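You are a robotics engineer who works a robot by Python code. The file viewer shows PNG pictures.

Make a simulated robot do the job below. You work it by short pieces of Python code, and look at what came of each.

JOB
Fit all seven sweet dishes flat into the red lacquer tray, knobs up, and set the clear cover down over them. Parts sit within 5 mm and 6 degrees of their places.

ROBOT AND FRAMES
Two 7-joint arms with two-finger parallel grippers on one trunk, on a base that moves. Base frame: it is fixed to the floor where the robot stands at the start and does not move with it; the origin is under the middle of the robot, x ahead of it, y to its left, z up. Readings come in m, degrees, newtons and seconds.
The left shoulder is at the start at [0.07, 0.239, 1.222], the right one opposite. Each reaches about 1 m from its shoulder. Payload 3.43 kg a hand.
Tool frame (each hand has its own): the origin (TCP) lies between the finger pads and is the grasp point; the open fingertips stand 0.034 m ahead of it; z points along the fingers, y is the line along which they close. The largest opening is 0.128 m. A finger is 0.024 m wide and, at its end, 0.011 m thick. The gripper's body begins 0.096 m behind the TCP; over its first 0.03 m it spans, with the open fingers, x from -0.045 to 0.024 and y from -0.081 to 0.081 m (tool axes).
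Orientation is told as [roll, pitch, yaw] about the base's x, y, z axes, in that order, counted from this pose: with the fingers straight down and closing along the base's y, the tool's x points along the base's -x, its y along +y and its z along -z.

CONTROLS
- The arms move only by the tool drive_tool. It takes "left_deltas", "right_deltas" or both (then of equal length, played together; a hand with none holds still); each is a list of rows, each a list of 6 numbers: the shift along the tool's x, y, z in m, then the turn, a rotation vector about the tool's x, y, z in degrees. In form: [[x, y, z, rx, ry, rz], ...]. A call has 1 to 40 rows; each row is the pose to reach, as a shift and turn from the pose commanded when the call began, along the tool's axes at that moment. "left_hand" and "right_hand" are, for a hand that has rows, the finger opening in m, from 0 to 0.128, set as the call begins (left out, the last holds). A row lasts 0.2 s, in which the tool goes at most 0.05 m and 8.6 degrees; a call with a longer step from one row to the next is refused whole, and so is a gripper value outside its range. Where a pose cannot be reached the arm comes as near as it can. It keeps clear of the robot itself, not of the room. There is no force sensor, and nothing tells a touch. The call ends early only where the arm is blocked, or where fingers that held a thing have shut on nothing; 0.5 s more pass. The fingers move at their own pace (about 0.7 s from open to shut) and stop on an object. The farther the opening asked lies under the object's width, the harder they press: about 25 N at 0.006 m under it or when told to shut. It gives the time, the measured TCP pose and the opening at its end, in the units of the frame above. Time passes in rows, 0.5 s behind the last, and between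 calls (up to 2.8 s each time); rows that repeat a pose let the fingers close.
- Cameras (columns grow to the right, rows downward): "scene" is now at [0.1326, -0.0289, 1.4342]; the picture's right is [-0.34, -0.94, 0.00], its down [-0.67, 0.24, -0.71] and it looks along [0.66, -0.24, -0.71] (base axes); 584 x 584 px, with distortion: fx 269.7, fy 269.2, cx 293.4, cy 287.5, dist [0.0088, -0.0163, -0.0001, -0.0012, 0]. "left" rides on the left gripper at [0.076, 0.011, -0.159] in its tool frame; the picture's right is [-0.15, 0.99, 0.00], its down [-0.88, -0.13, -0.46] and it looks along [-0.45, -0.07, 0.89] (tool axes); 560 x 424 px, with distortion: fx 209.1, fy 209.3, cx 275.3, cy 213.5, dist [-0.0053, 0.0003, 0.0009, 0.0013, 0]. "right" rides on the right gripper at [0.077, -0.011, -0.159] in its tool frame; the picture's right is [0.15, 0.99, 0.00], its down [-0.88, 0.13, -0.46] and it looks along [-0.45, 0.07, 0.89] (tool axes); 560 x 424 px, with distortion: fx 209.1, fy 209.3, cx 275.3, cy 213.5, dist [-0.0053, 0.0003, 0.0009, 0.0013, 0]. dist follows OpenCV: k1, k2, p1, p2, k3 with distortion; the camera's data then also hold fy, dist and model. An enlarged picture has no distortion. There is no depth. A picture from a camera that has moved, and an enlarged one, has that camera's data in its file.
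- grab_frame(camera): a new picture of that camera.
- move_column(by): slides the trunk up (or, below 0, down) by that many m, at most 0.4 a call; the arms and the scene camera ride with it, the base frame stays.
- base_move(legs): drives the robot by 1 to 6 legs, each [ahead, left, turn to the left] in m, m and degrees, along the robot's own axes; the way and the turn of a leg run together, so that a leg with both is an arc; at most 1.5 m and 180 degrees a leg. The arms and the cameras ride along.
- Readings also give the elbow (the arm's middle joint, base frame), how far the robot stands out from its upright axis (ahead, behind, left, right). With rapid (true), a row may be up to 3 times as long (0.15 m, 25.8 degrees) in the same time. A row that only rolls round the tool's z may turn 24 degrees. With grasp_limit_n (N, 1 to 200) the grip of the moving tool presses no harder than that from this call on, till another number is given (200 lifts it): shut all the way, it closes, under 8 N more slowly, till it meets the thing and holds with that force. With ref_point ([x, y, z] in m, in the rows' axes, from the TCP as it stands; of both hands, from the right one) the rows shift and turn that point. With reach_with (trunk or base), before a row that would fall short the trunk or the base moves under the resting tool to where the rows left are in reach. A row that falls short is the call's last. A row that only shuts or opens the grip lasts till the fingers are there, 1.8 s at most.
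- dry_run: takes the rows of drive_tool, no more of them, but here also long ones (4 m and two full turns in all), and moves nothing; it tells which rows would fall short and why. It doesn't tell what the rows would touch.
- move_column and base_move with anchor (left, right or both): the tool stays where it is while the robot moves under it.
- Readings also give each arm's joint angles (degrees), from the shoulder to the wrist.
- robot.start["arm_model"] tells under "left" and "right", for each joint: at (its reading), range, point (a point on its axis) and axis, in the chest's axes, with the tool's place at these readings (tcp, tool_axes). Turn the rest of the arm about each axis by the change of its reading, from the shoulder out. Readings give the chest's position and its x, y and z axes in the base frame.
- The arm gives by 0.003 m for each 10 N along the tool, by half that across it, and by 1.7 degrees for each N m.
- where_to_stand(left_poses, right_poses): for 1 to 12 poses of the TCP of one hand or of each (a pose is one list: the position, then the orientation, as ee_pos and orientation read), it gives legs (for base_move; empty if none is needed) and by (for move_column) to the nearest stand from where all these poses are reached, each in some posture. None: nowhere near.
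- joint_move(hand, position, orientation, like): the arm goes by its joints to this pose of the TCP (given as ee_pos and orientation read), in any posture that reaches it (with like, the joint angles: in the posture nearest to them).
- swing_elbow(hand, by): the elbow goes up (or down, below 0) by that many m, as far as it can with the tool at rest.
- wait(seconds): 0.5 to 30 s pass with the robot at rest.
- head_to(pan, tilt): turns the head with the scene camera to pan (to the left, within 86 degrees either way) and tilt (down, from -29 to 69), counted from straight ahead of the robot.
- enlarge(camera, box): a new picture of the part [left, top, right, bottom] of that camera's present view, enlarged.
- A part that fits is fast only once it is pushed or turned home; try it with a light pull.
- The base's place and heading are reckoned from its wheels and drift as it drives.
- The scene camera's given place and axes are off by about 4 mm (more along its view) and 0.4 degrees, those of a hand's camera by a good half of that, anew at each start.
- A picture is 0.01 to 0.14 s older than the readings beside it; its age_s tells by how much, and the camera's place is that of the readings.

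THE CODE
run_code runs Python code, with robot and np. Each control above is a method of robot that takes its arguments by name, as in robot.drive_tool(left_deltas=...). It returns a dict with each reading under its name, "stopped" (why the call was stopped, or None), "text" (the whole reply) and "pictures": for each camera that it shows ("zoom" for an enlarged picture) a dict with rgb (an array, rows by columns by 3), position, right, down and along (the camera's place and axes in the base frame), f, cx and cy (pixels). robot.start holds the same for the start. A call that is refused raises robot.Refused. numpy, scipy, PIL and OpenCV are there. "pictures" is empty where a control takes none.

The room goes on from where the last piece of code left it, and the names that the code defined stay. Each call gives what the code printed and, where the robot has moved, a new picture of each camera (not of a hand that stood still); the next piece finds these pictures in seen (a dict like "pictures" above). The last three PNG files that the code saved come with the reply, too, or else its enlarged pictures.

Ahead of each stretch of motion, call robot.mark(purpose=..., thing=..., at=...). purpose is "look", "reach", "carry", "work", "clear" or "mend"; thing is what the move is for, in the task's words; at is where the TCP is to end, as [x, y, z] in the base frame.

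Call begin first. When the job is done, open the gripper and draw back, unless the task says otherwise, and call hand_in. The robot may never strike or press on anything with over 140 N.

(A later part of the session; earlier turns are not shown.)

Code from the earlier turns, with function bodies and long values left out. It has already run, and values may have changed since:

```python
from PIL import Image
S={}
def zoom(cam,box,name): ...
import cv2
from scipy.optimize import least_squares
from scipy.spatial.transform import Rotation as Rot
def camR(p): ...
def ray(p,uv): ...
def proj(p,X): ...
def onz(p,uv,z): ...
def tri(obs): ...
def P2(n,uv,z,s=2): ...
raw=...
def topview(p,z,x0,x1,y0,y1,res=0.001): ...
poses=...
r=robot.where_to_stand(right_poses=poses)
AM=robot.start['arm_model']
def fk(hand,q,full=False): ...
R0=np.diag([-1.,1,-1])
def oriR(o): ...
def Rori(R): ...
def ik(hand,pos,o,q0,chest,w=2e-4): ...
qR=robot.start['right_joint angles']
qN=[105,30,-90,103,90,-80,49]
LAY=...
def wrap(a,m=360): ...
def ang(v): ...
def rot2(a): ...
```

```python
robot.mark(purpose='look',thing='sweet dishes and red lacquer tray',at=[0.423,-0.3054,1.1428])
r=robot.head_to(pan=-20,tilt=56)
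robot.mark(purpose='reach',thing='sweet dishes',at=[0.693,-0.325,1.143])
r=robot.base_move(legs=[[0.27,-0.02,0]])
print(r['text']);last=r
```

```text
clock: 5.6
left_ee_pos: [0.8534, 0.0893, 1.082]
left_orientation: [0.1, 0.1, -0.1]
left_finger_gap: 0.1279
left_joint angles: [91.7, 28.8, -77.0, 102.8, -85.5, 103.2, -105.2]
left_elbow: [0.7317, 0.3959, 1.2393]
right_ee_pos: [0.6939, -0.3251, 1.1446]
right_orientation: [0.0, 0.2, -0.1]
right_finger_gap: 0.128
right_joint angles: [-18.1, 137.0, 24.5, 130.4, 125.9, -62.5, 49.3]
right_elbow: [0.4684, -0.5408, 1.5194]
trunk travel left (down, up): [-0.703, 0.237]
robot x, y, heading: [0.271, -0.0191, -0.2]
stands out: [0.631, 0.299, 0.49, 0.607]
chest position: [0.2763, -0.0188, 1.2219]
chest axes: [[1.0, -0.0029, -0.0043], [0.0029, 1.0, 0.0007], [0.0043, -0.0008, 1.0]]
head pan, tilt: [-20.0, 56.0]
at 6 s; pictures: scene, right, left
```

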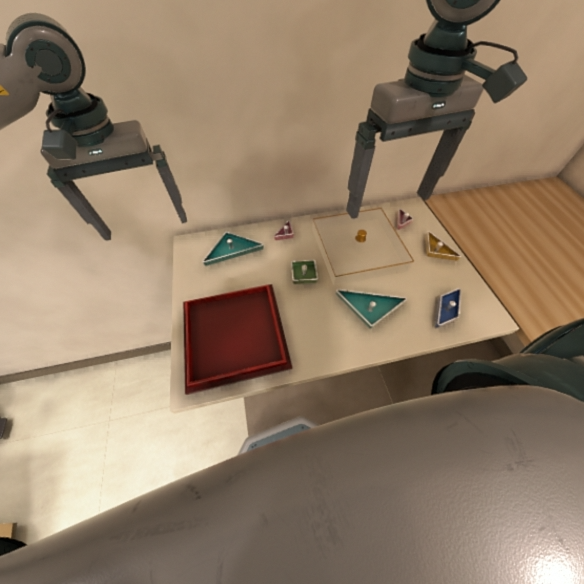

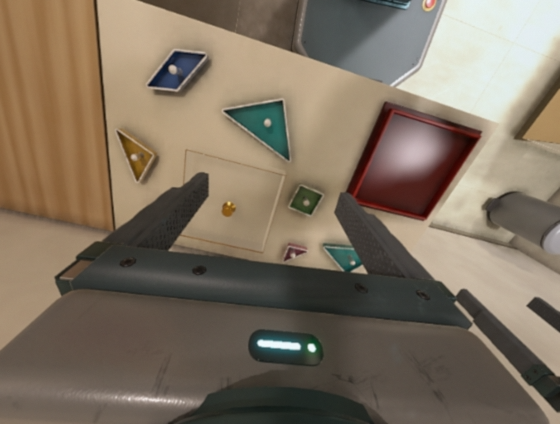

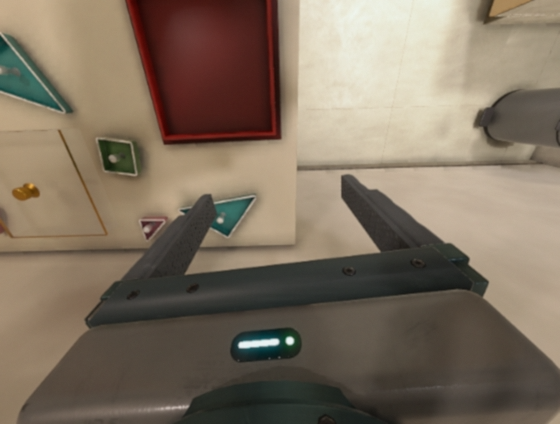

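```python
def zbox(p,pts,pad=6,minw=None):
    uv=proj(p,pts);H,W=p['rgb'].shape[:2]
    c=(uv.min(0)+uv.max(0))/2;w,h=uv.max(0)-uv.min(0)+2*pad
    w=max(w,h*W/H,minw or W/6);w=min(w,W);h=w*H/W
    x0=np.clip(c[0]-w/2,0,W-w);y0=np.clip(c[1]-h/2,0,H-h)
    return [int(round(x0)),int(round(y0)),int(round(x0+w)),int(round(y0+h))]
def zpts(cam,p,pts,name,pad=6,minw=None):
    z=robot.enlarge(camera=cam,box=zbox(p,pts,pad,minw))['pictures']['zoom'];z['cam']=cam;S[name]=z;return z
def sheet(ims,name,cols=3):
    h=max(i.shape[0] for i in ims);w=max(i.shape[1] for i in ims);rows=(len(ims)+cols-1)//cols
    out=np.zeros((rows*h,cols*w,3),np.uint8)
    for k,i in enumerate(ims): out[k//cols*h:k//cols*h+i.shape[0],k%cols*w:k%cols*w+i.shape[1]]=i
    Image.fromarray(out).save(name+'.png')
full=dict(seen)
for c in full: S['a_'+c]=full[c]
vis={'scene':['T1','T2','P1','P2','M','Q','L','base','cover'],'right':['T1','T2','P1','M','Q','L','base','cover'],'left':['T1','T2','P1','Q','base','cover']}
for c,l in vis.items():
    sheet([zpts(c,full[c],raw[k],f'a_{c}_{k}')['rgb'] for k in l],'sh_'+c)
```

```text
at 6 s; pictures: sh_scene.png, sh_right.png, sh_left.png
```

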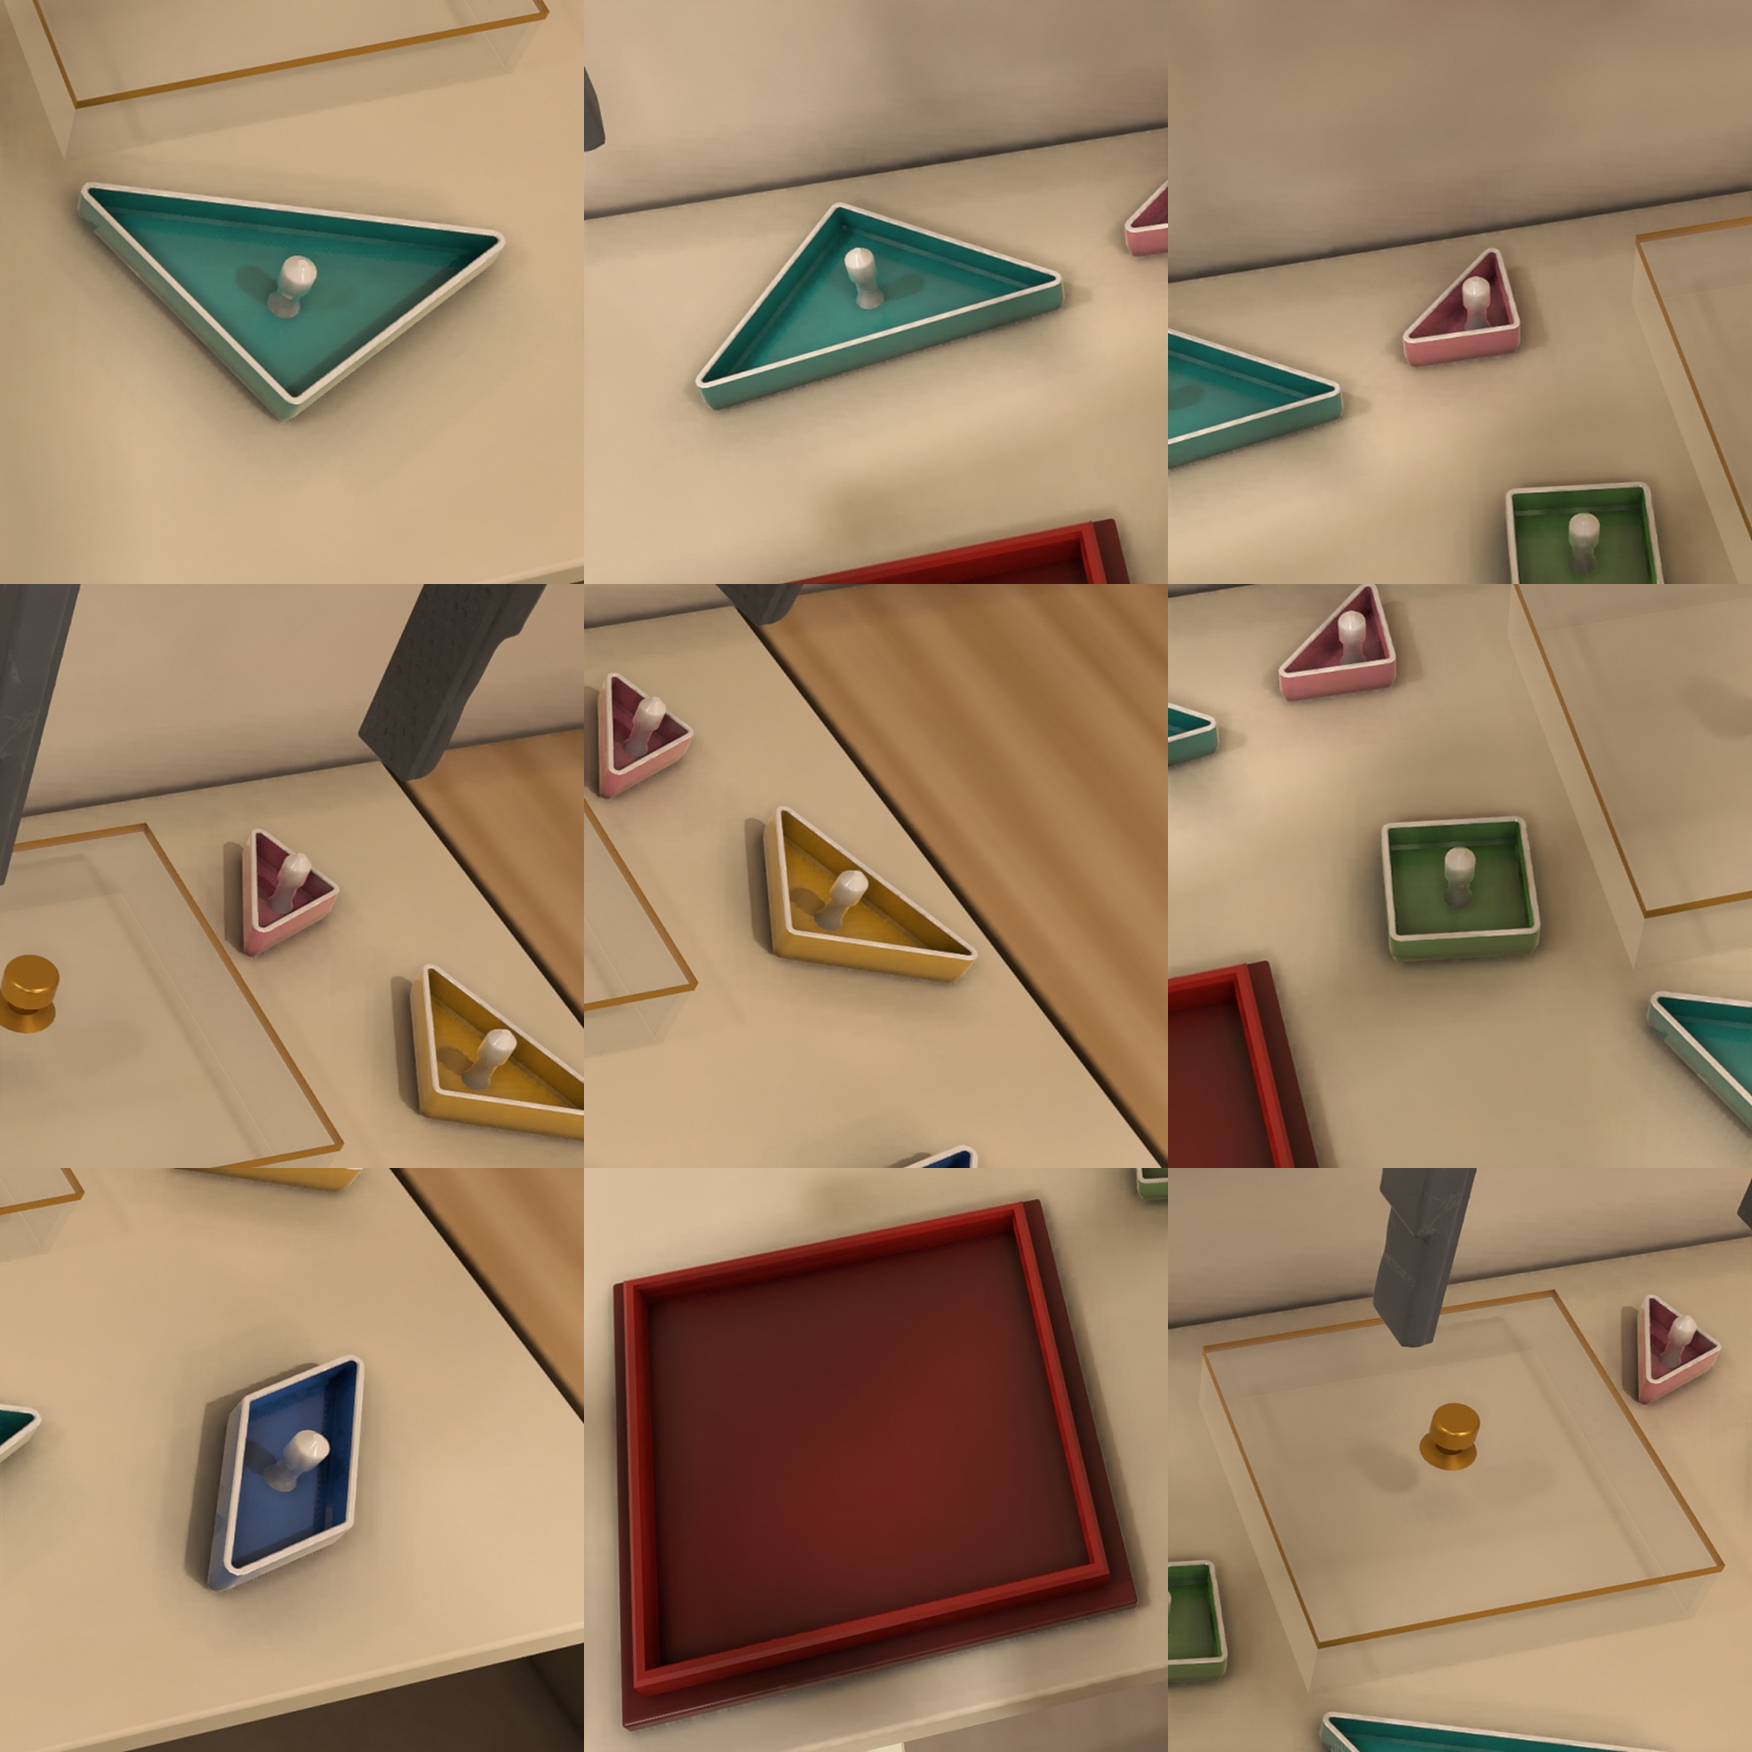

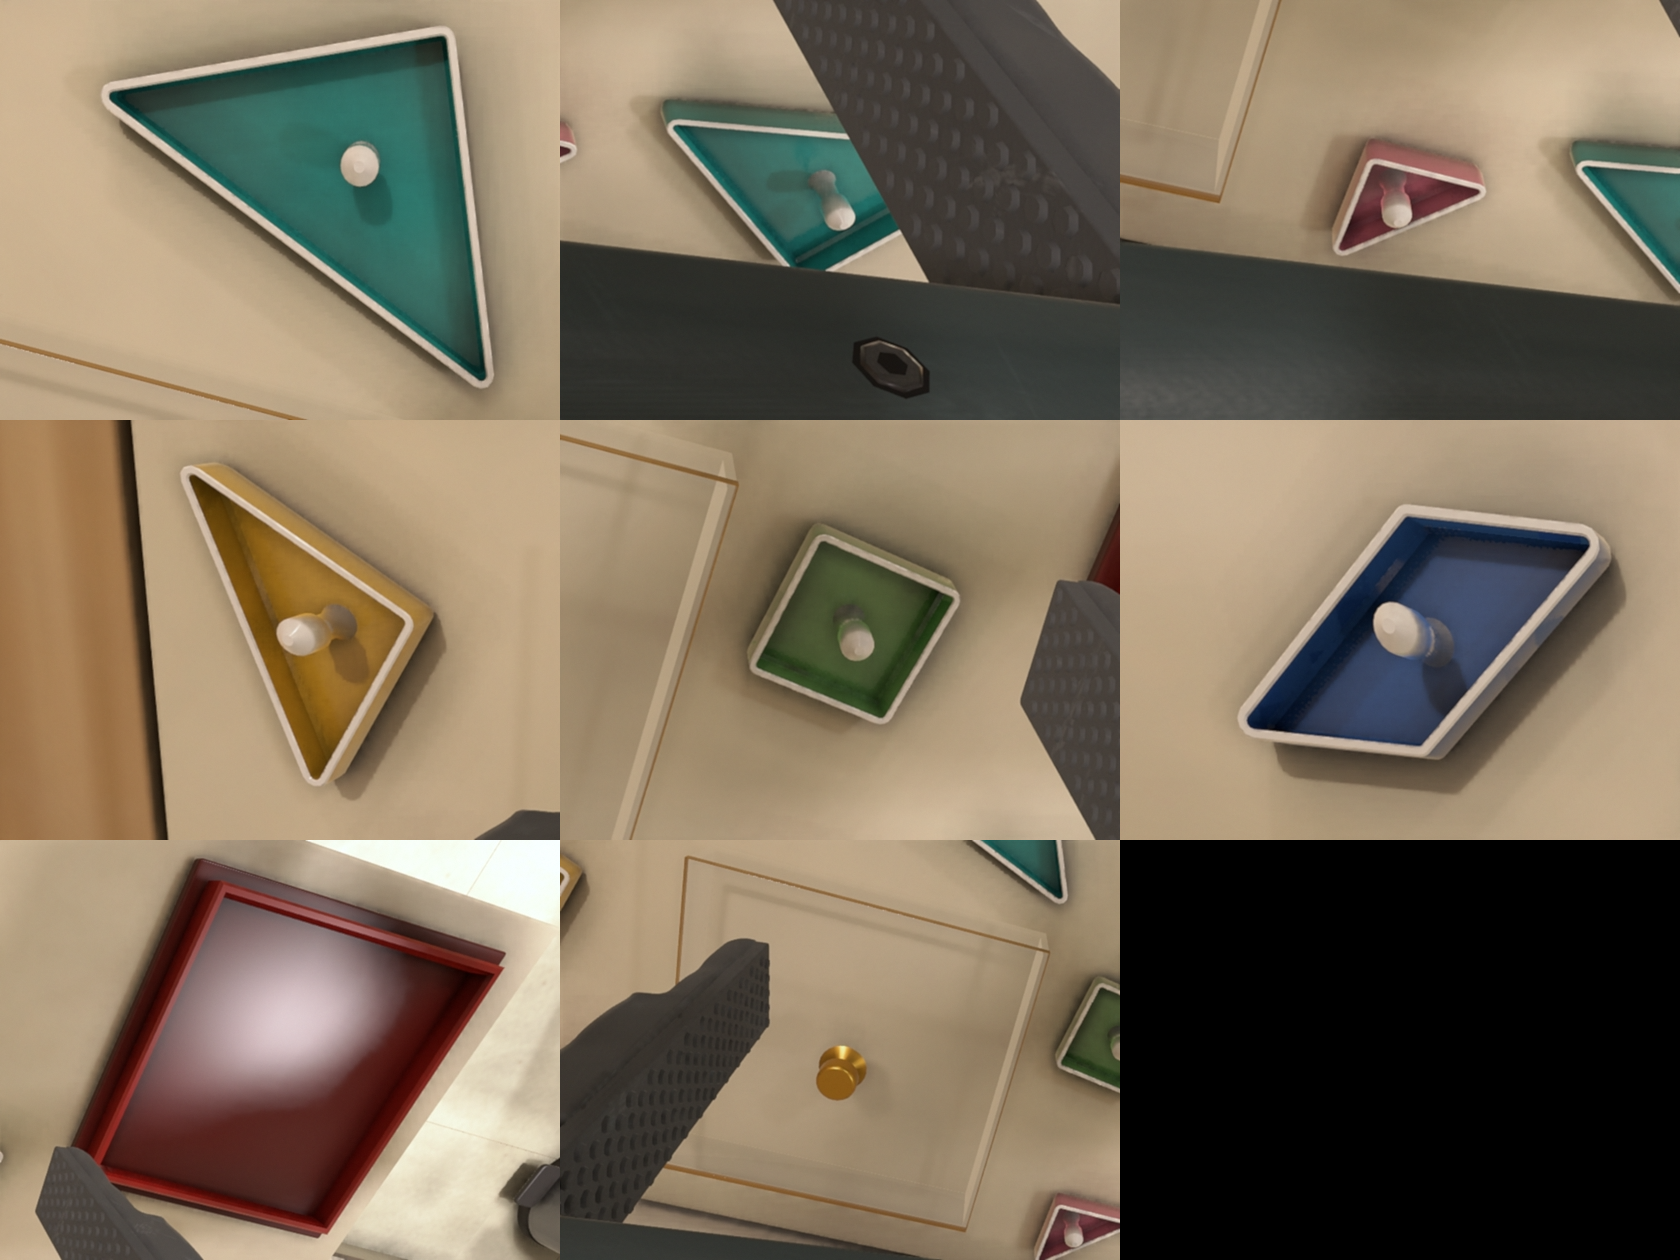

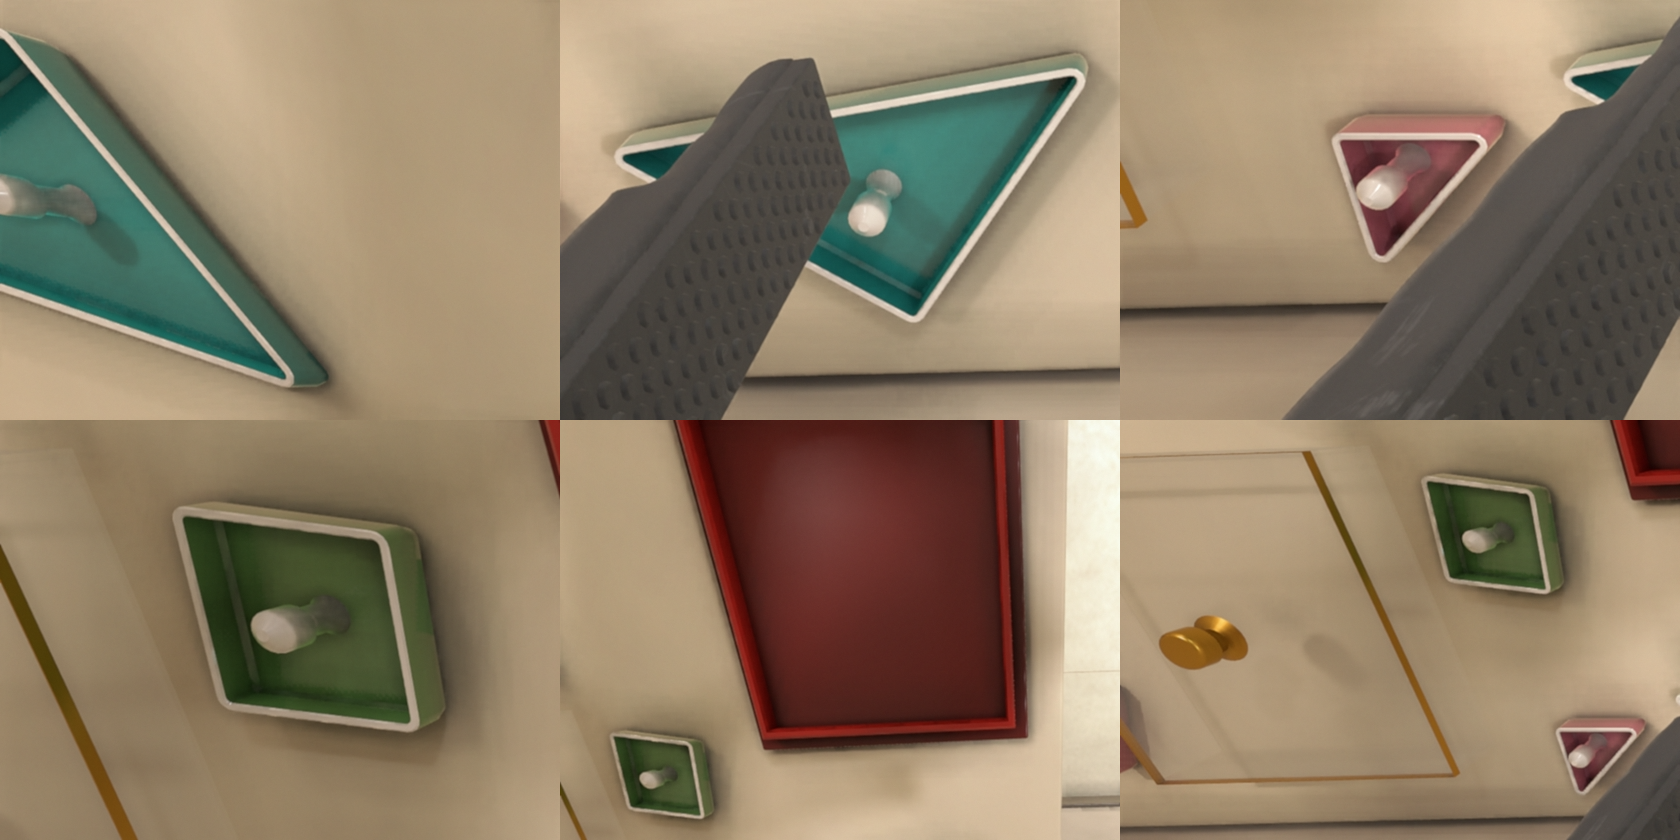

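```python
from scipy.ndimage import map_coordinates, gaussian_filter, gaussian_filter1d
SLOT={'T1':'Ta','T2':'Tb','M':'M','Q':'Q','L':'L','P1':'Pa','P2':'Pb'}
def inset(v,d):
    v=np.array(v,float);e=np.roll(v,-1,0)-v;e/=np.linalg.norm(e,axis=1)[:,None];n=np.c_[-e[:,1],e[:,0]];n0=np.roll(n,1,0)
    return v+d*(n+n0)/(1+(n*n0).sum(1))[:,None]
G=dict(U=0.05,d=0.002,ZR=0.813)
def shape(k,U=None,d=None):
    v=np.array(LAY[SLOT[k]],float);v=(v-v.mean(0))*(U or G['U']);return inset(v,G['d'] if d is None else d)
def world(k,ps,z=None,U=None,d=None):
    v=shape(k,U,d)@rot2(ps[2]).T+ps[:2];return np.c_[v,np.full(len(v),G['ZR'] if z is None else z)]
POSE={}
for k in SLOT:
    v=np.array(raw[k])[:,:2];s=shape(k);c=v.mean(0);a=v-c
    POSE[k]=np.array([*c,np.degrees(np.arctan2((s[:,0]*a[:,1]-s[:,1]*a[:,0]).sum(),(s*a).sum()))])
CC={c:np.zeros(6) for c in ['scene','left','right']}
def corr(p,cc=None,cam=None):
    cc=CC[cam or p['cam']] if cc is None else cc
    R=camR(p);q=dict(p);q['position']=np.array(p['position'])+R@cc[:3];R2=R@Rot.from_rotvec(cc[3:]).as_matrix()
    q['right'],q['down'],q['along']=R2.T;return q
def samp(im,uv): return map_coordinates(im,[uv[...,1],uv[...,0]],order=1,mode='constant',cval=0)
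def detect(p,V,search=0.008,step=0.003,end=0.009,tol=0.0018):
    """white rim centre points near polygon V (3D) in picture p -> list of (edge,u,v)"""
    im=gaussian_filter(p['rgb'].astype(float).min(2),0.6);H,W=im.shape
    Pn=[];N=[];E=[]
    for i in range(len(V)):
        a,b=V[i],V[(i+1)%len(V)];Ln=np.linalg.norm(b-a);e=(b-a)/Ln;n=np.array([-e[1],e[0],0])
        for t in np.arange(end,Ln-end+1e-6,step): Pn.append(a+e*t);N.append(n);E.append(i)
    Pn=np.array(Pn);N=np.array(N);E=np.array(E)
    if search>0:
        best=(-1e9,None);c=V.mean(0)
        for da in (-3,-1.5,0,1.5,3):
            Rz=Rot.from_euler('z',da,degrees=True).as_matrix();Pr=(Pn-c)@Rz.T+c
            u0,u1,u2=proj(p,Pr),proj(p,Pr+N*0.0028),proj(p,Pr-N*0.0028)
            jx=proj(p,Pr+[0.001,0,0])-u0;jy=proj(p,Pr+[0,0.001,0])-u0
            g=np.arange(-search*1000,search*1000+.01,0.6);gx,gy=[x.ravel() for x in np.meshgrid(g,g)]
            D=gx[:,None,None]*jx+gy[:,None,None]*jy
            a0,a1,a2=samp(im,u0+D),samp(im,u1+D),samp(im,u2+D)
            sc=np.clip(np.minimum((a0-a1)/2,a0-a2),0,45).mean(1);j=sc.argmax()
            if sc[j]>best[0]: best=(sc[j],Pr+[gx[j]/1000,gy[j]/1000,0])
        Pn=best[1]
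    ts=np.arange(-0.007,0.00701,0.0001);out=[]
    UV=proj(p,(Pn[:,None]+N[:,None]*ts[None,:,None]).reshape(-1,3)).reshape(len(Pn),len(ts),2)
    for uv,e in zip(UV,E):
        if uv[20:-20].min()<2 or uv[20:-20,0].max()>W-3 or uv[20:-20,1].max()>H-3: continue
        pr=samp(im,uv);m=np.abs(ts)<=tol;j=np.where(m)[0][pr[m].argmax()];pk=pr[j]
        lo=pr[max(j-36,0):j].min();li=pr[j:j+36].min()
        if pk<95 or pk-li<45 or pk-lo<15: continue
        g=np.gradient(gaussian_filter1d(pr,2.0))
        a=j
        while a>0 and pr[a]>(pk+lo)/2: a-=1
        b=j
        while b<len(ts)-1 and pr[b]>(pk+li)/2: b+=1
        # outer edge: first strong gradient peak walking outwards
        cand=[i for i in range(j,max(j-34,1),-1) if g[i]>=g[i-1] and g[i]>=g[i+1] and g[i]>0.35*g[max(j-34,1):j+1].max()]
        if cand: a=cand[0]
        if not 14<=b-a<=45: continue
        c=(a+b-0.5)/2;out.append((e,np.interp(c,np.arange(len(ts)),uv[:,0]),np.interp(c,np.arange(len(ts)),uv[:,1]),(b-a)/10))
    return np.array(out).reshape(-1,4)
def edge_res(p,V,det):
    """signed distance (m, across the ray) of detections from the 3D edges"""
    R=camR(p);o=np.array(p['position']);d=np.c_[(det[:,1]-p['cx'])/p['f'],(det[:,2]-p['cy'])/p['f'],np.ones(len(det))]@R.T
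    d/=np.linalg.norm(d,axis=1)[:,None];e=det[:,0].astype(int);A=V[e]-o;B=np.roll(V,-1,0)[e]-o
    n=np.cross(A,B);n/=np.linalg.norm(n,axis=1)[:,None]
    return (n*d).sum(1)*np.linalg.norm((A+B)/2,axis=1)
def draw(p,Vs=(),det=None,pts=()):
    im=p['rgb'].copy()
    for V in Vs: cv2.polylines(im,[np.round(proj(p,V)*16).astype(np.int32)],True,(255,0,255),1,cv2.LINE_AA,4)
    if det is not None:
        for r in det: cv2.circle(im,(int(round(r[1]*16)),int(round(r[2]*16))),20,(255,0,0),-1,cv2.LINE_AA,4)
    for X in pts:
        u=proj(p,X)[0];cv2.drawMarker(im,(int(round(u[0])),int(round(u[1]))),(0,0,255),cv2.MARKER_CROSS,9,1)
    return im
OBS=[];ims=[]
for c,l in vis.items():
    for k in l:
        if k in SLOT:
            p=S[f'a_{c}_{k}'];det=detect(p,world(k,POSE[k]),search=0.014);OBS.append(dict(view='a_'+c,p=p,k=k,det=det,st=0));ims.append(draw(p,det=det)[::1,::1]);print(c,k,len(det),np.median(det[:,3]))
sheet([cv2.resize(i,None,fx=.7,fy=.7,interpolation=cv2.INTER_AREA) for i in ims],'det',5)
```

```text
scene T1 136 3.2
scene T2 136 3.4
scene P1 57 3.1
scene P2 52 3.2
scene M 90 3.3499999999999996
scene Q 68 3.2
scene L 83 3.2
right T1 136 3.3
right T2 79 3.4
right P1 55 3.1
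right M 90 3.2
right Q 68 3.1
right L 84 3.2
left T1 73 3.5
left T2 98 3.2
left P1 56 3.2
left Q 68 3.1
at 6 s; pictures: none, as the robot has not moved
```

View /workdir/runs/start0/det.png

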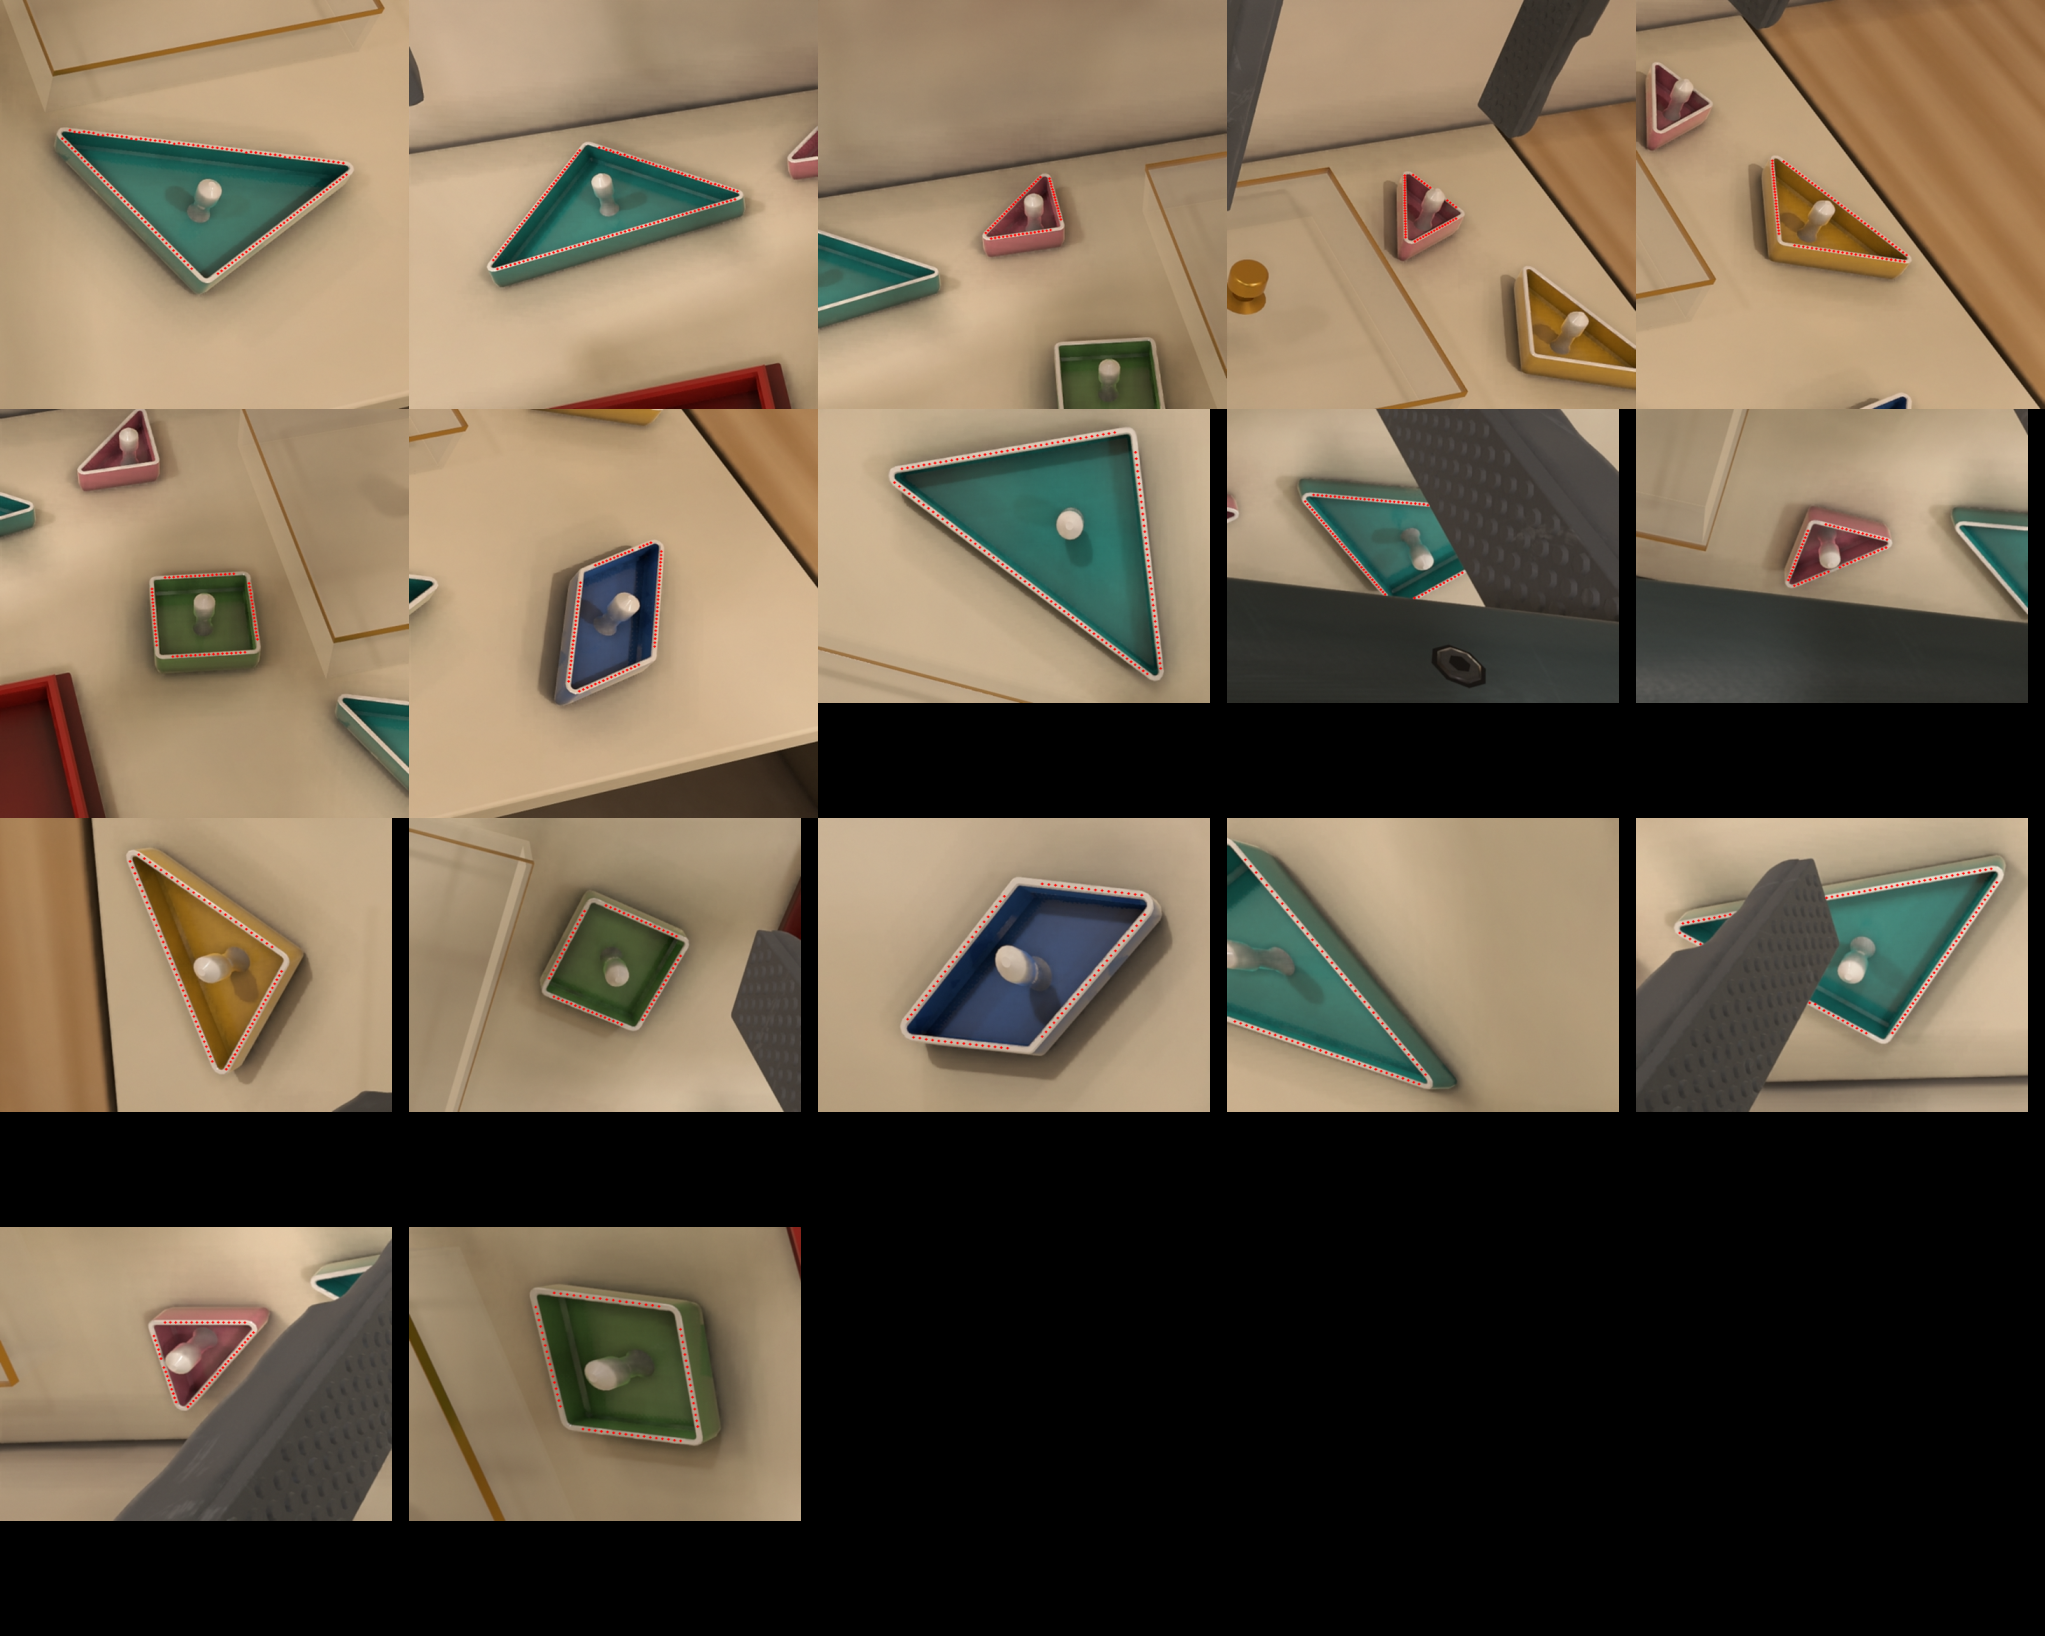

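```python
PS={(k,0):POSE[k].copy() for k in POSE}
VC={}
def vcorr(p,view,cc=None,vc=None):
    cc=CC[p['cam']] if cc is None else cc;vc=VC.get(view,np.zeros(6)) if vc is None else vc
    return corr(p,cc+vc)
def bundle(verbose=True):
    keys=sorted({(o['k'],o['st']) for o in OBS});views=sorted({o['view'] for o in OBS});cams=['scene','left','right']
    x0=np.r_[G['U'],G['d'],G['ZR'],G.get('dz',0.007),np.concatenate([CC[c] for c in cams]),np.concatenate([PS[k]*[1,1,.001] for k in keys]),np.concatenate([VC.get(v,np.zeros(6)) for v in views])]
    def un(x):
        cc={c:x[4+6*i:10+6*i] for i,c in enumerate(cams)};o=22
        ps={k:x[o+3*i:o+3*i+3]*[1,1,1000] for i,k in enumerate(keys)};o+=3*len(keys)
        return cc,ps,{v:x[o+6*i:o+6*i+6] for i,v in enumerate(views)}
    # each edge is condensed to two points on its fitted line
    for o in OBS:
        if 'cd' not in o:
            cd=[]
            for e in np.unique(o['det'][:,0]):
                q=o['det'][o['det'][:,0]==e][:,1:3]
                if len(q)<5: continue
                for it in range(3):
                    m=q.mean(0);vt=np.linalg.svd(q-m)[2];r=(q-m)@vt[1];q=q[np.abs(r)<max(2.2*r.std(),0.3)]
                t=(q-m)@vt[0];cd+=[(e,*(m+vt[0]*(t.mean()+s*t.std())),min(1,len(q)/15)) for s in(-1,1)]
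            o['cd']=np.array(cd).reshape(-1,4)
    def f(x,sp=False):
        cc,ps,vc=un(x);r=[]
        for o in OBS:
            V=world(o['k'],ps[o['k'],o['st']],x[2]+(x[3] if o['st'] else 0),x[0],x[1])
            r.append(edge_res(corr(o['p'],cc[o['p']['cam']]+vc[o['view']]),V,o['cd'])*o['cd'][:,3]/0.00015)
        if sp: return r
        for c in cams: r.append(cc[c]/(np.r_[.004,.004,.006,.007,.007,.007]*(1 if c=='scene' else .55)))
        for v in views: r.append(vc[v]/np.r_[.0003,.0003,.0003,.0008,.0008,.0008])
        r.append([(x[3]-0.007)/0.003])
        return np.concatenate(r)
    s=least_squares(f,x0,x_scale=1e-3,loss='soft_l1',f_scale=2,max_nfev=12);x=s.x
    cc,ps,vc=un(x);CC.update(cc);PS.update(ps);VC.update(vc);G.update(U=x[0],d=x[1],ZR=x[2],dz=x[3])
    sd=np.sqrt(np.diag(np.linalg.inv(s.jac.T@s.jac)))
    if verbose:
        print({k:round(float(v),5) for k,v in G.items()},sd[:4]*1000)
        for i,c in enumerate(cams): print(c,(CC[c][:3]*1000).round(2),np.degrees(CC[c][3:]).round(2),(sd[4+6*i:7+6*i]*1000).round(2))
        for i,k in enumerate(keys): print(k,PS[k],(sd[22+3*i:25+3*i]*1000).round(2))
        print('rms mm',np.array([np.sqrt((r**2).mean())*.15 for r in f(x,True) if len(r)]).round(2))
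import time;t=time.time();bundle();print(time.time()-t)
```

```text
{'U': 0.05088, 'd': 0.00236, 'ZR': 0.81179, 'dz': 0.007} [0.4027 0.0897 4.1379 3.    ]
scene [ 0.01 -0.04  2.35] [-0.   -0.04 -0.06] [1.96 1.99 2.91]
left [-0.75  2.05 -1.54] [-0.05 -0.04  0.03] [2.08 1.85 2.35]
right [-3.04 -0.04 -0.84] [-0.02 -0.05  0.06] [2.56 1.68 2.3 ]
('L', 0) [  0.5825  -0.5441 -42.2129] [2.13 3.99 0.16]
('M', 0) [ 0.7656 -0.6501 58.0506] [2.4  4.76 0.22]
('P1', 0) [ 0.99   -0.2349 36.4361] [3.23 2.31 0.21]
('P2', 0) [  0.9118  -0.6185 -31.7206] [3.   4.6  0.31]
('Q', 0) [  0.8205  -0.2331 -60.7898] [2.28 2.18 0.2 ]
('T1', 0) [ 0.6584 -0.3567 61.6595] [1.91 2.78 0.16]
('T2', 0) [ 0.9808 -0.06    2.3362] [3.17 1.93 0.18]
rms mm [0.21 0.28 0.06 0.2  0.29 0.08 0.18 0.19 0.24 0.07 0.25 0.16 0.11 0.11
 0.43 0.21 0.1 ]
1.7130470275878906
at 6 s; pictures: none, as the robot has not moved
```

```python
def cp(n): 
    p=S[n];return vcorr(p,'_'.join(n.split('_')[:2]))
kn={'T1':[('a_scene_T1',(300,267)),('a_right_T1',(359,167))],
'T2':[('a_scene_T2',(858-584,253)),('a_right_T2',(842-560,220)),('a_left_T2',(866-560,221))],
'P1':[('a_scene_P1',(1477-1168,281)),('a_right_P1',(1397-1120,217)),('a_left_P1',(1373-1120,196))],
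'Q':[('a_scene_Q',(1460-1168,855-584)),('a_right_Q',(858-560,647-420)),('a_left_Q',(267,633-420))],
'M':[('a_scene_M',(858-584,877-584)),('a_right_M',(289,638-420))],
'L':[('a_scene_L',(316,1442-1168)),('a_right_L',(1391-1120,627-420))]}
for k,l in kn.items():
    X,e=tri([(cp(n),u) for n,u in l]);ps=PS[k,0];print(k,X,e,(rot2(-ps[2])@(X[:2]-ps[:2])*1000).round(1))
for o in OBS:
    V=world(o['k'],PS[o['k'],0]);r=edge_res(vcorr(o['p'],o['view']),V,o['cd']);print(o['view'],o['k'],(r*1000).round(2))
a=zoom('right',[145,155,239,226],'fL128');b=zoom('right',[305,175,399,246],'fR128')
sheet([a['rgb'],b['rgb']],'fing',2)
for i,X in enumerate(raw['tray_in']): zpts('scene',full['scene'],[X],f'a_scene_c{i}');zpts('right',full['right'],[X],f'a_right_c{i}');
for i in (2,3): zpts('left',full['left'],[raw['tray_in'][i]],f'a_left_c{i}')
sheet([S[f'a_scene_c{i}']['rgb'] for i in range(4)],'tc1',2)
sheet([S[f'a_right_c{i}']['rgb'] for i in range(4)]+[S[f'a_left_c{i}']['rgb'] for i in (2,3)],'tc2',2)
```

```text
T1 [ 0.6515 -0.353   0.8273] [0.0, 0.0] [0.  7.9]
T2 [ 0.9893 -0.06    0.8274] [1.0, 0.5, 0.6] [ 8.4 -0.4]
P1 [ 0.9869 -0.2377  0.8273] [1.1, 0.6, 0.6] [-4.2 -0.4]
Q [ 0.8205 -0.2333  0.828 ] [0.2, 0.1, 0.0] [ 0.1 -0.1]
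M [ 0.7642 -0.6451  0.8281] [0.1, 0.1] [3.6 3.9]
L [ 0.5825 -0.545   0.8274] [0.2, 0.2] [ 0.6 -0.7]
a_scene T1 [-0.04 -0.03  0.19  0.   -0.35 -0.33]
a_scene T2 [-0.4   0.01 -0.38 -0.01 -0.33 -0.19]
a_scene P1 [-0.03 -0.   -0.03  0.07  0.03  0.12]
a_scene P2 [-0.   -0.24 -0.03  0.03  0.41  0.21]
a_scene M [-0.03 -0.24  0.07 -0.2   0.47  0.42]
a_scene Q [-0.05  0.02  0.02  0.15 -0.06  0.01  0.02  0.15]
a_scene L [-0.15 -0.21  0.21  0.14  0.22  0.27 -0.05 -0.07]
a_right T1 [ 0.08  0.14 -0.08 -0.03 -0.32 -0.28]
a_right T2 [-0.38 -0.28 -0.25 -0.06 -0.04  0.37]
a_right P1 [ 0.05  0.02 -0.03  0.09 -0.14 -0.03]
a_right M [ 0.24  0.03 -0.02 -0.25  0.38  0.32]
a_right Q [-0.29 -0.19 -0.04  0.09  0.08  0.17 -0.2  -0.06]
a_right L [ 0.01 -0.01  0.18  0.15  0.05  0.21 -0.02 -0.05]
a_left T1 [-0.01 -0.07 -0.18 -0.1 ]
a_left T2 [-0.09  0.37 -0.8  -0.21  0.03  0.5 ]
a_left P1 [ 0.29  0.36  0.02  0.23 -0.08  0.  ]
a_left Q [-0.18 -0.11 -0.1   0.04 -0.    0.15 -0.06  0.07]
fL128 (420, 560, 3) {'position': array([ 0.6194, -0.3376,  1.3034]), 'right': array([-0.1426,  0.9898,  0.0025]), 'down': array([0.8826, 0.1261, 0.453 ]), 'along': array([ 0.448 ,  0.0668, -0.8916]), 'f': 1231.8, 'cx': 772.7, 'cy': 346.2, 'age_s': 0.018}
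fR128 (420, 560, 3) {'position': array([ 0.6194, -0.3376,  1.3034]), 'right': array([-0.1426,  0.9898,  0.0025]), 'down': array([0.8826, 0.1261, 0.453 ]), 'along': array([ 0.448 ,  0.0668, -0.8916]), 'f': 1237.6, 'cx': -174.0, 'cy': 228.0, 'age_s': 0.018}
at 6 s; pictures: fing.png, tc1.png, tc2.png
```

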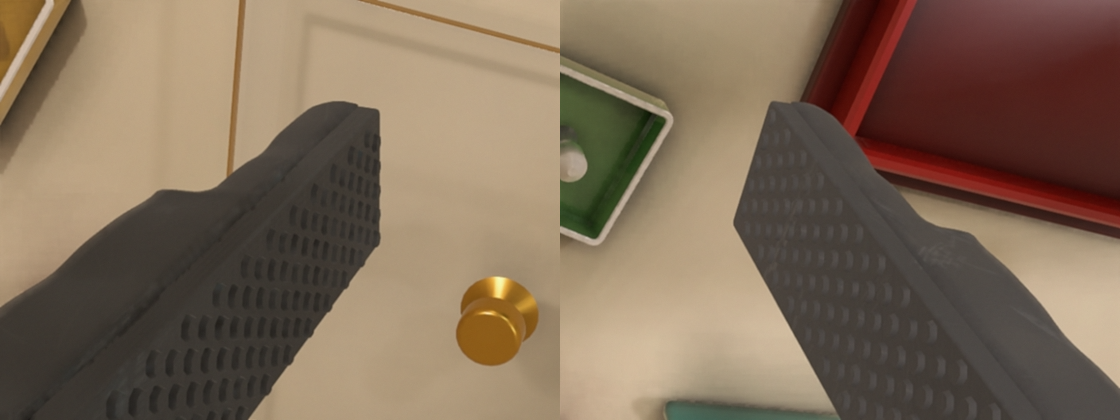

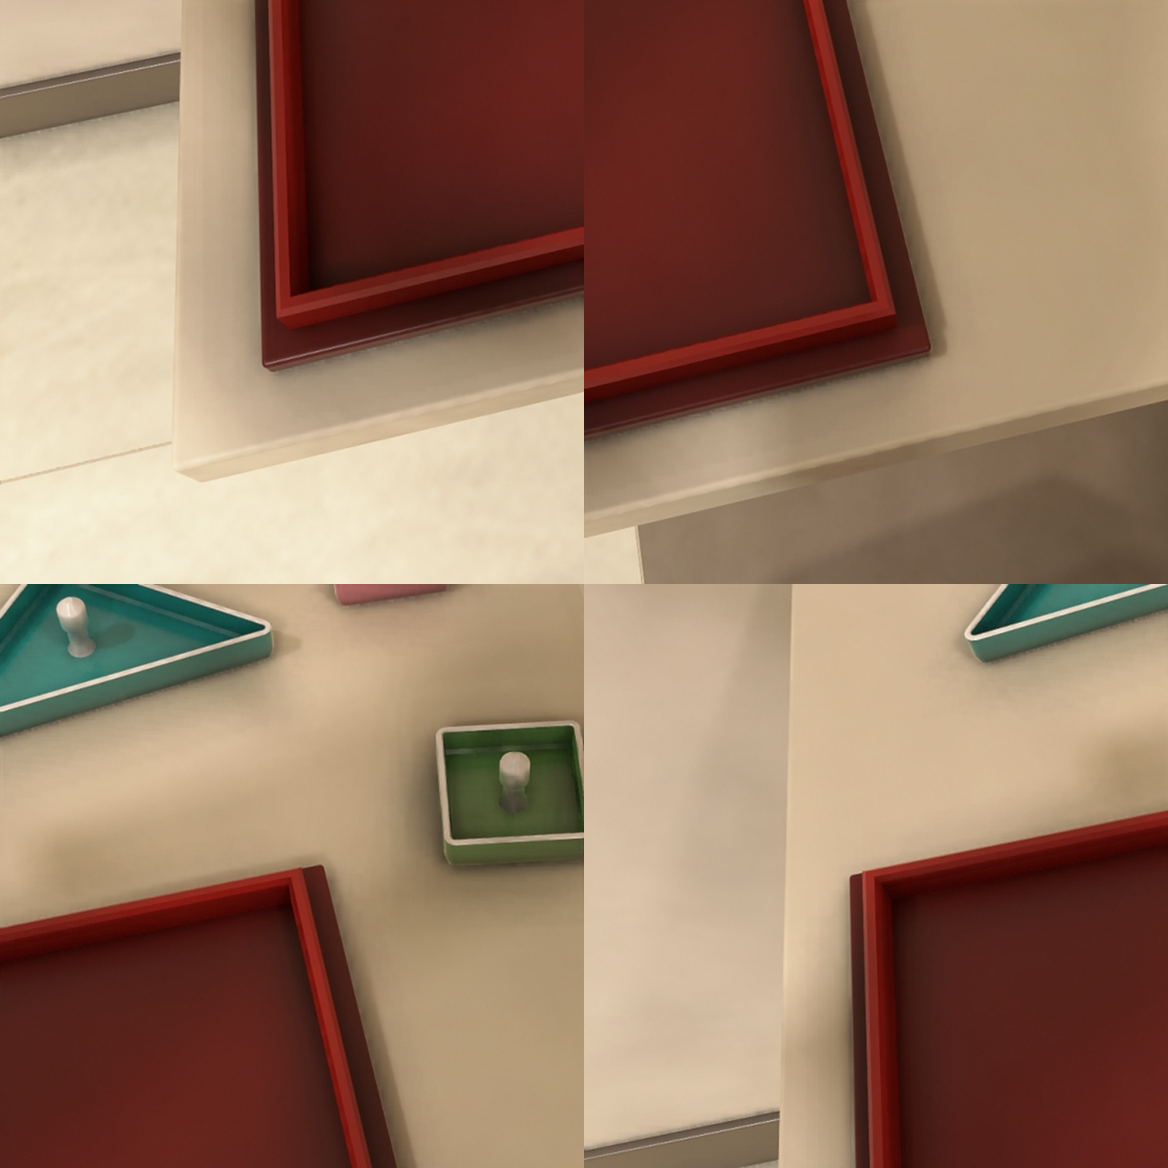

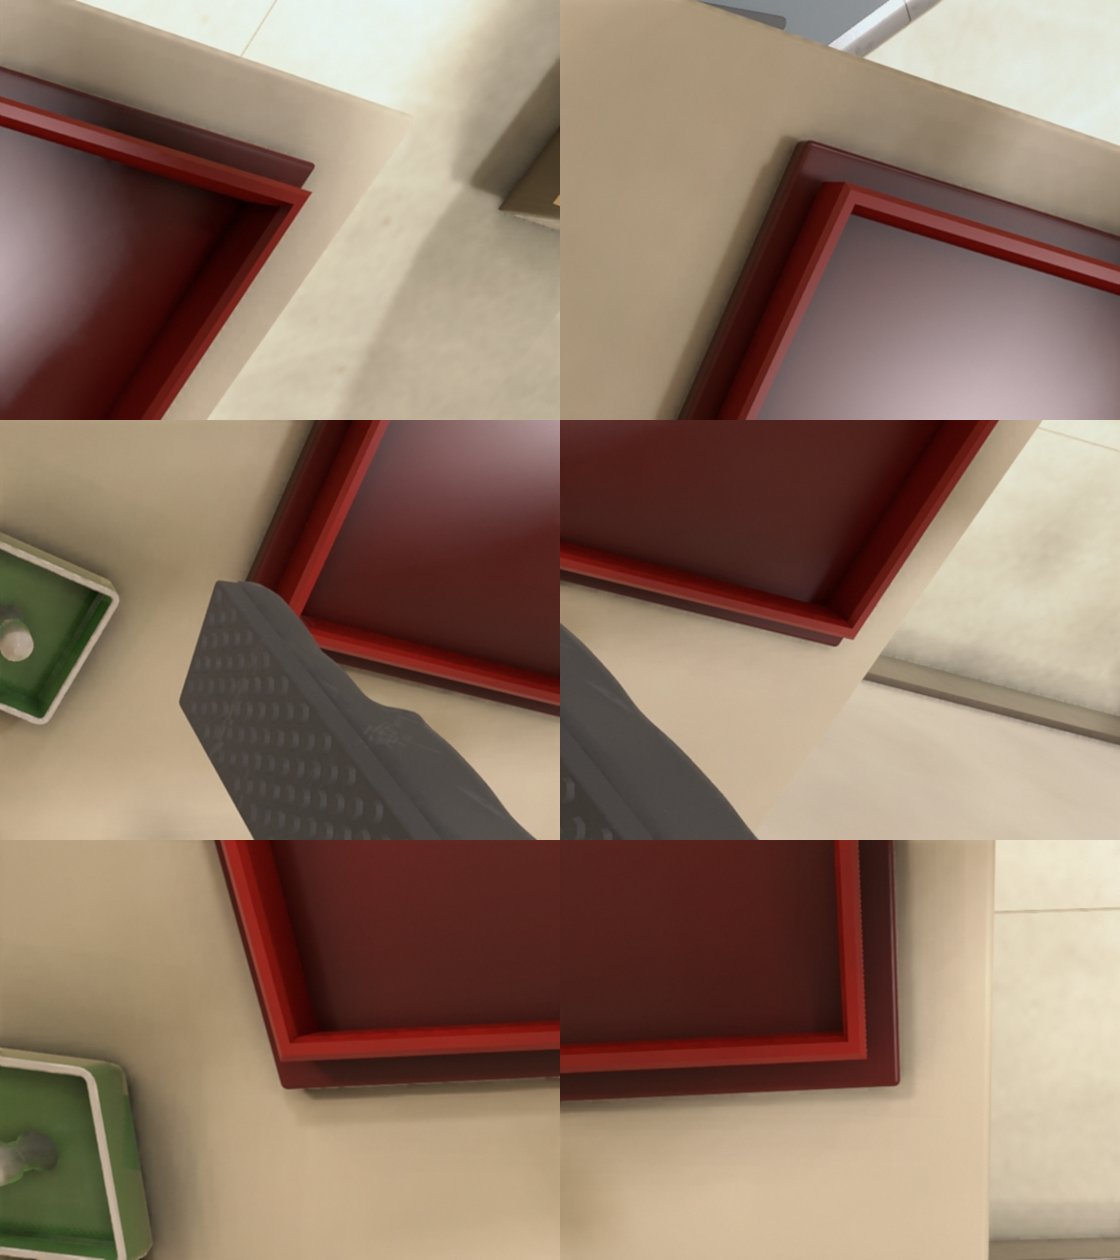

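```python
def toolT(r,h='right'): return np.array(r[h+'_ee_pos']),oriR(r[h+'_orientation'])
def intool(p,r):
    t,R=toolT(r);q=dict(p);q['position']=R.T@(np.array(p['position'])-t)
    for a in('right','down','along'): q[a]=R.T@np.array(p[a])
    return q
RA=last
TIP=[('fL128',(379.5,109.5)),('fL128',(380,243)),('fR128',(210.5,101.5)),('fR128',(174,222))]
for cc in (np.zeros(6),CC['right']):
    for n,u in TIP:
        q=intool(corr(S[n],cc),RA);print(onz(q,u,0.034)*1000,q['position']*1000)
# tray corners: outer top of the wall, and base plate
oc={0:[('a_scene_c0',(277,314)),('a_right_c0',(312,192))],1:[('a_scene_c1',(895-584,311)),('a_right_c1',(846-560,182))],
2:[('a_scene_c2',(302,868-584)),('a_left_c2',(282,1060-840))],3:[('a_scene_c3',(862-584,872-584)),('a_right_c3',(854-560,639-420)),('a_left_c3',(866-560,1058-840))]}
bc={0:[('a_scene_c0',(262,364)),('a_right_c0',(316,164))],1:[('a_scene_c1',(932-584,348)),('a_right_c1',(806-560,140))],
2:[('a_scene_c2',(324,865-584)),('a_left_c2',(283,1088-840))],3:[('a_scene_c3',(850-584,875-584)),('a_right_c3',(837-560,646-420)),('a_left_c3',(900-560,1085-840))]}
for D in (oc,bc):
    v=[]
    for i,l in D.items():
        X,e=tri([(cp(n),u) for n,u in l]);v.append(X);print(i,X,e)
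    v=np.array(v);e=np.roll(v,-1,0)-v;print(v.mean(0),np.linalg.norm(e,axis=1),np.degrees(np.arctan2(e[:,1],e[:,0])).round(2))
print('table corner',tri([(cp('a_scene_c0'),(173,469)),(cp('a_right_c0'),(415,117))]))
```

```text
[ 10.5062 -66.3241  34.    ] [  75.0319  -12.63   -158.5391]
[-12.7032 -66.2315  34.    ] [  75.0319  -12.63   -158.5391]
[10.0032 61.8306 34.    ] [  75.0319  -12.63   -158.5391]
[-12.6691  61.9145  34.    ] [  75.0319  -12.63   -158.5391]
[ 10.2032 -69.7539  34.    ] [  75.0113  -15.7009 -159.2635]
[-13.1045 -69.6939  34.    ] [  75.0113  -15.7009 -159.2635]
[ 9.5465 58.8988 34.    ] [  75.0113  -15.7009 -159.2635]
[-13.217  58.958  34.   ] [  75.0113  -15.7009 -159.2635]
0 [0.6108 0.1168 0.8193] [0.4, 0.4]
1 [ 0.5869 -0.0995  0.8194] [0.1, 0.1]
2 [ 0.8035 -0.1235  0.8167] [0.1, 0.1]
3 [0.827  0.094  0.8178] [0.3, 0.3, 0.1]
[ 0.7071 -0.003   0.8183] [0.2176 0.2179 0.2188 0.2174] [-96.3   -6.34  83.84 173.98]
0 [0.6011 0.1291 0.8018] [0.5, 0.5]
1 [ 0.5748 -0.1096  0.8006] [0.1, 0.1]
2 [ 0.8134 -0.1359  0.7993] [0.1, 0.1]
3 [0.8393 0.1036 0.8004] [0.4, 0.1, 0.3]
[ 0.7071 -0.0032  0.8005] [0.2401 0.24   0.2409 0.2396] [-96.3   -6.29  83.81 173.9 ]
table corner (array([0.5797, 0.1672, 0.7903]), [0.3, 0.3])
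at 6 s; pictures: none, as the robot has not moved
```

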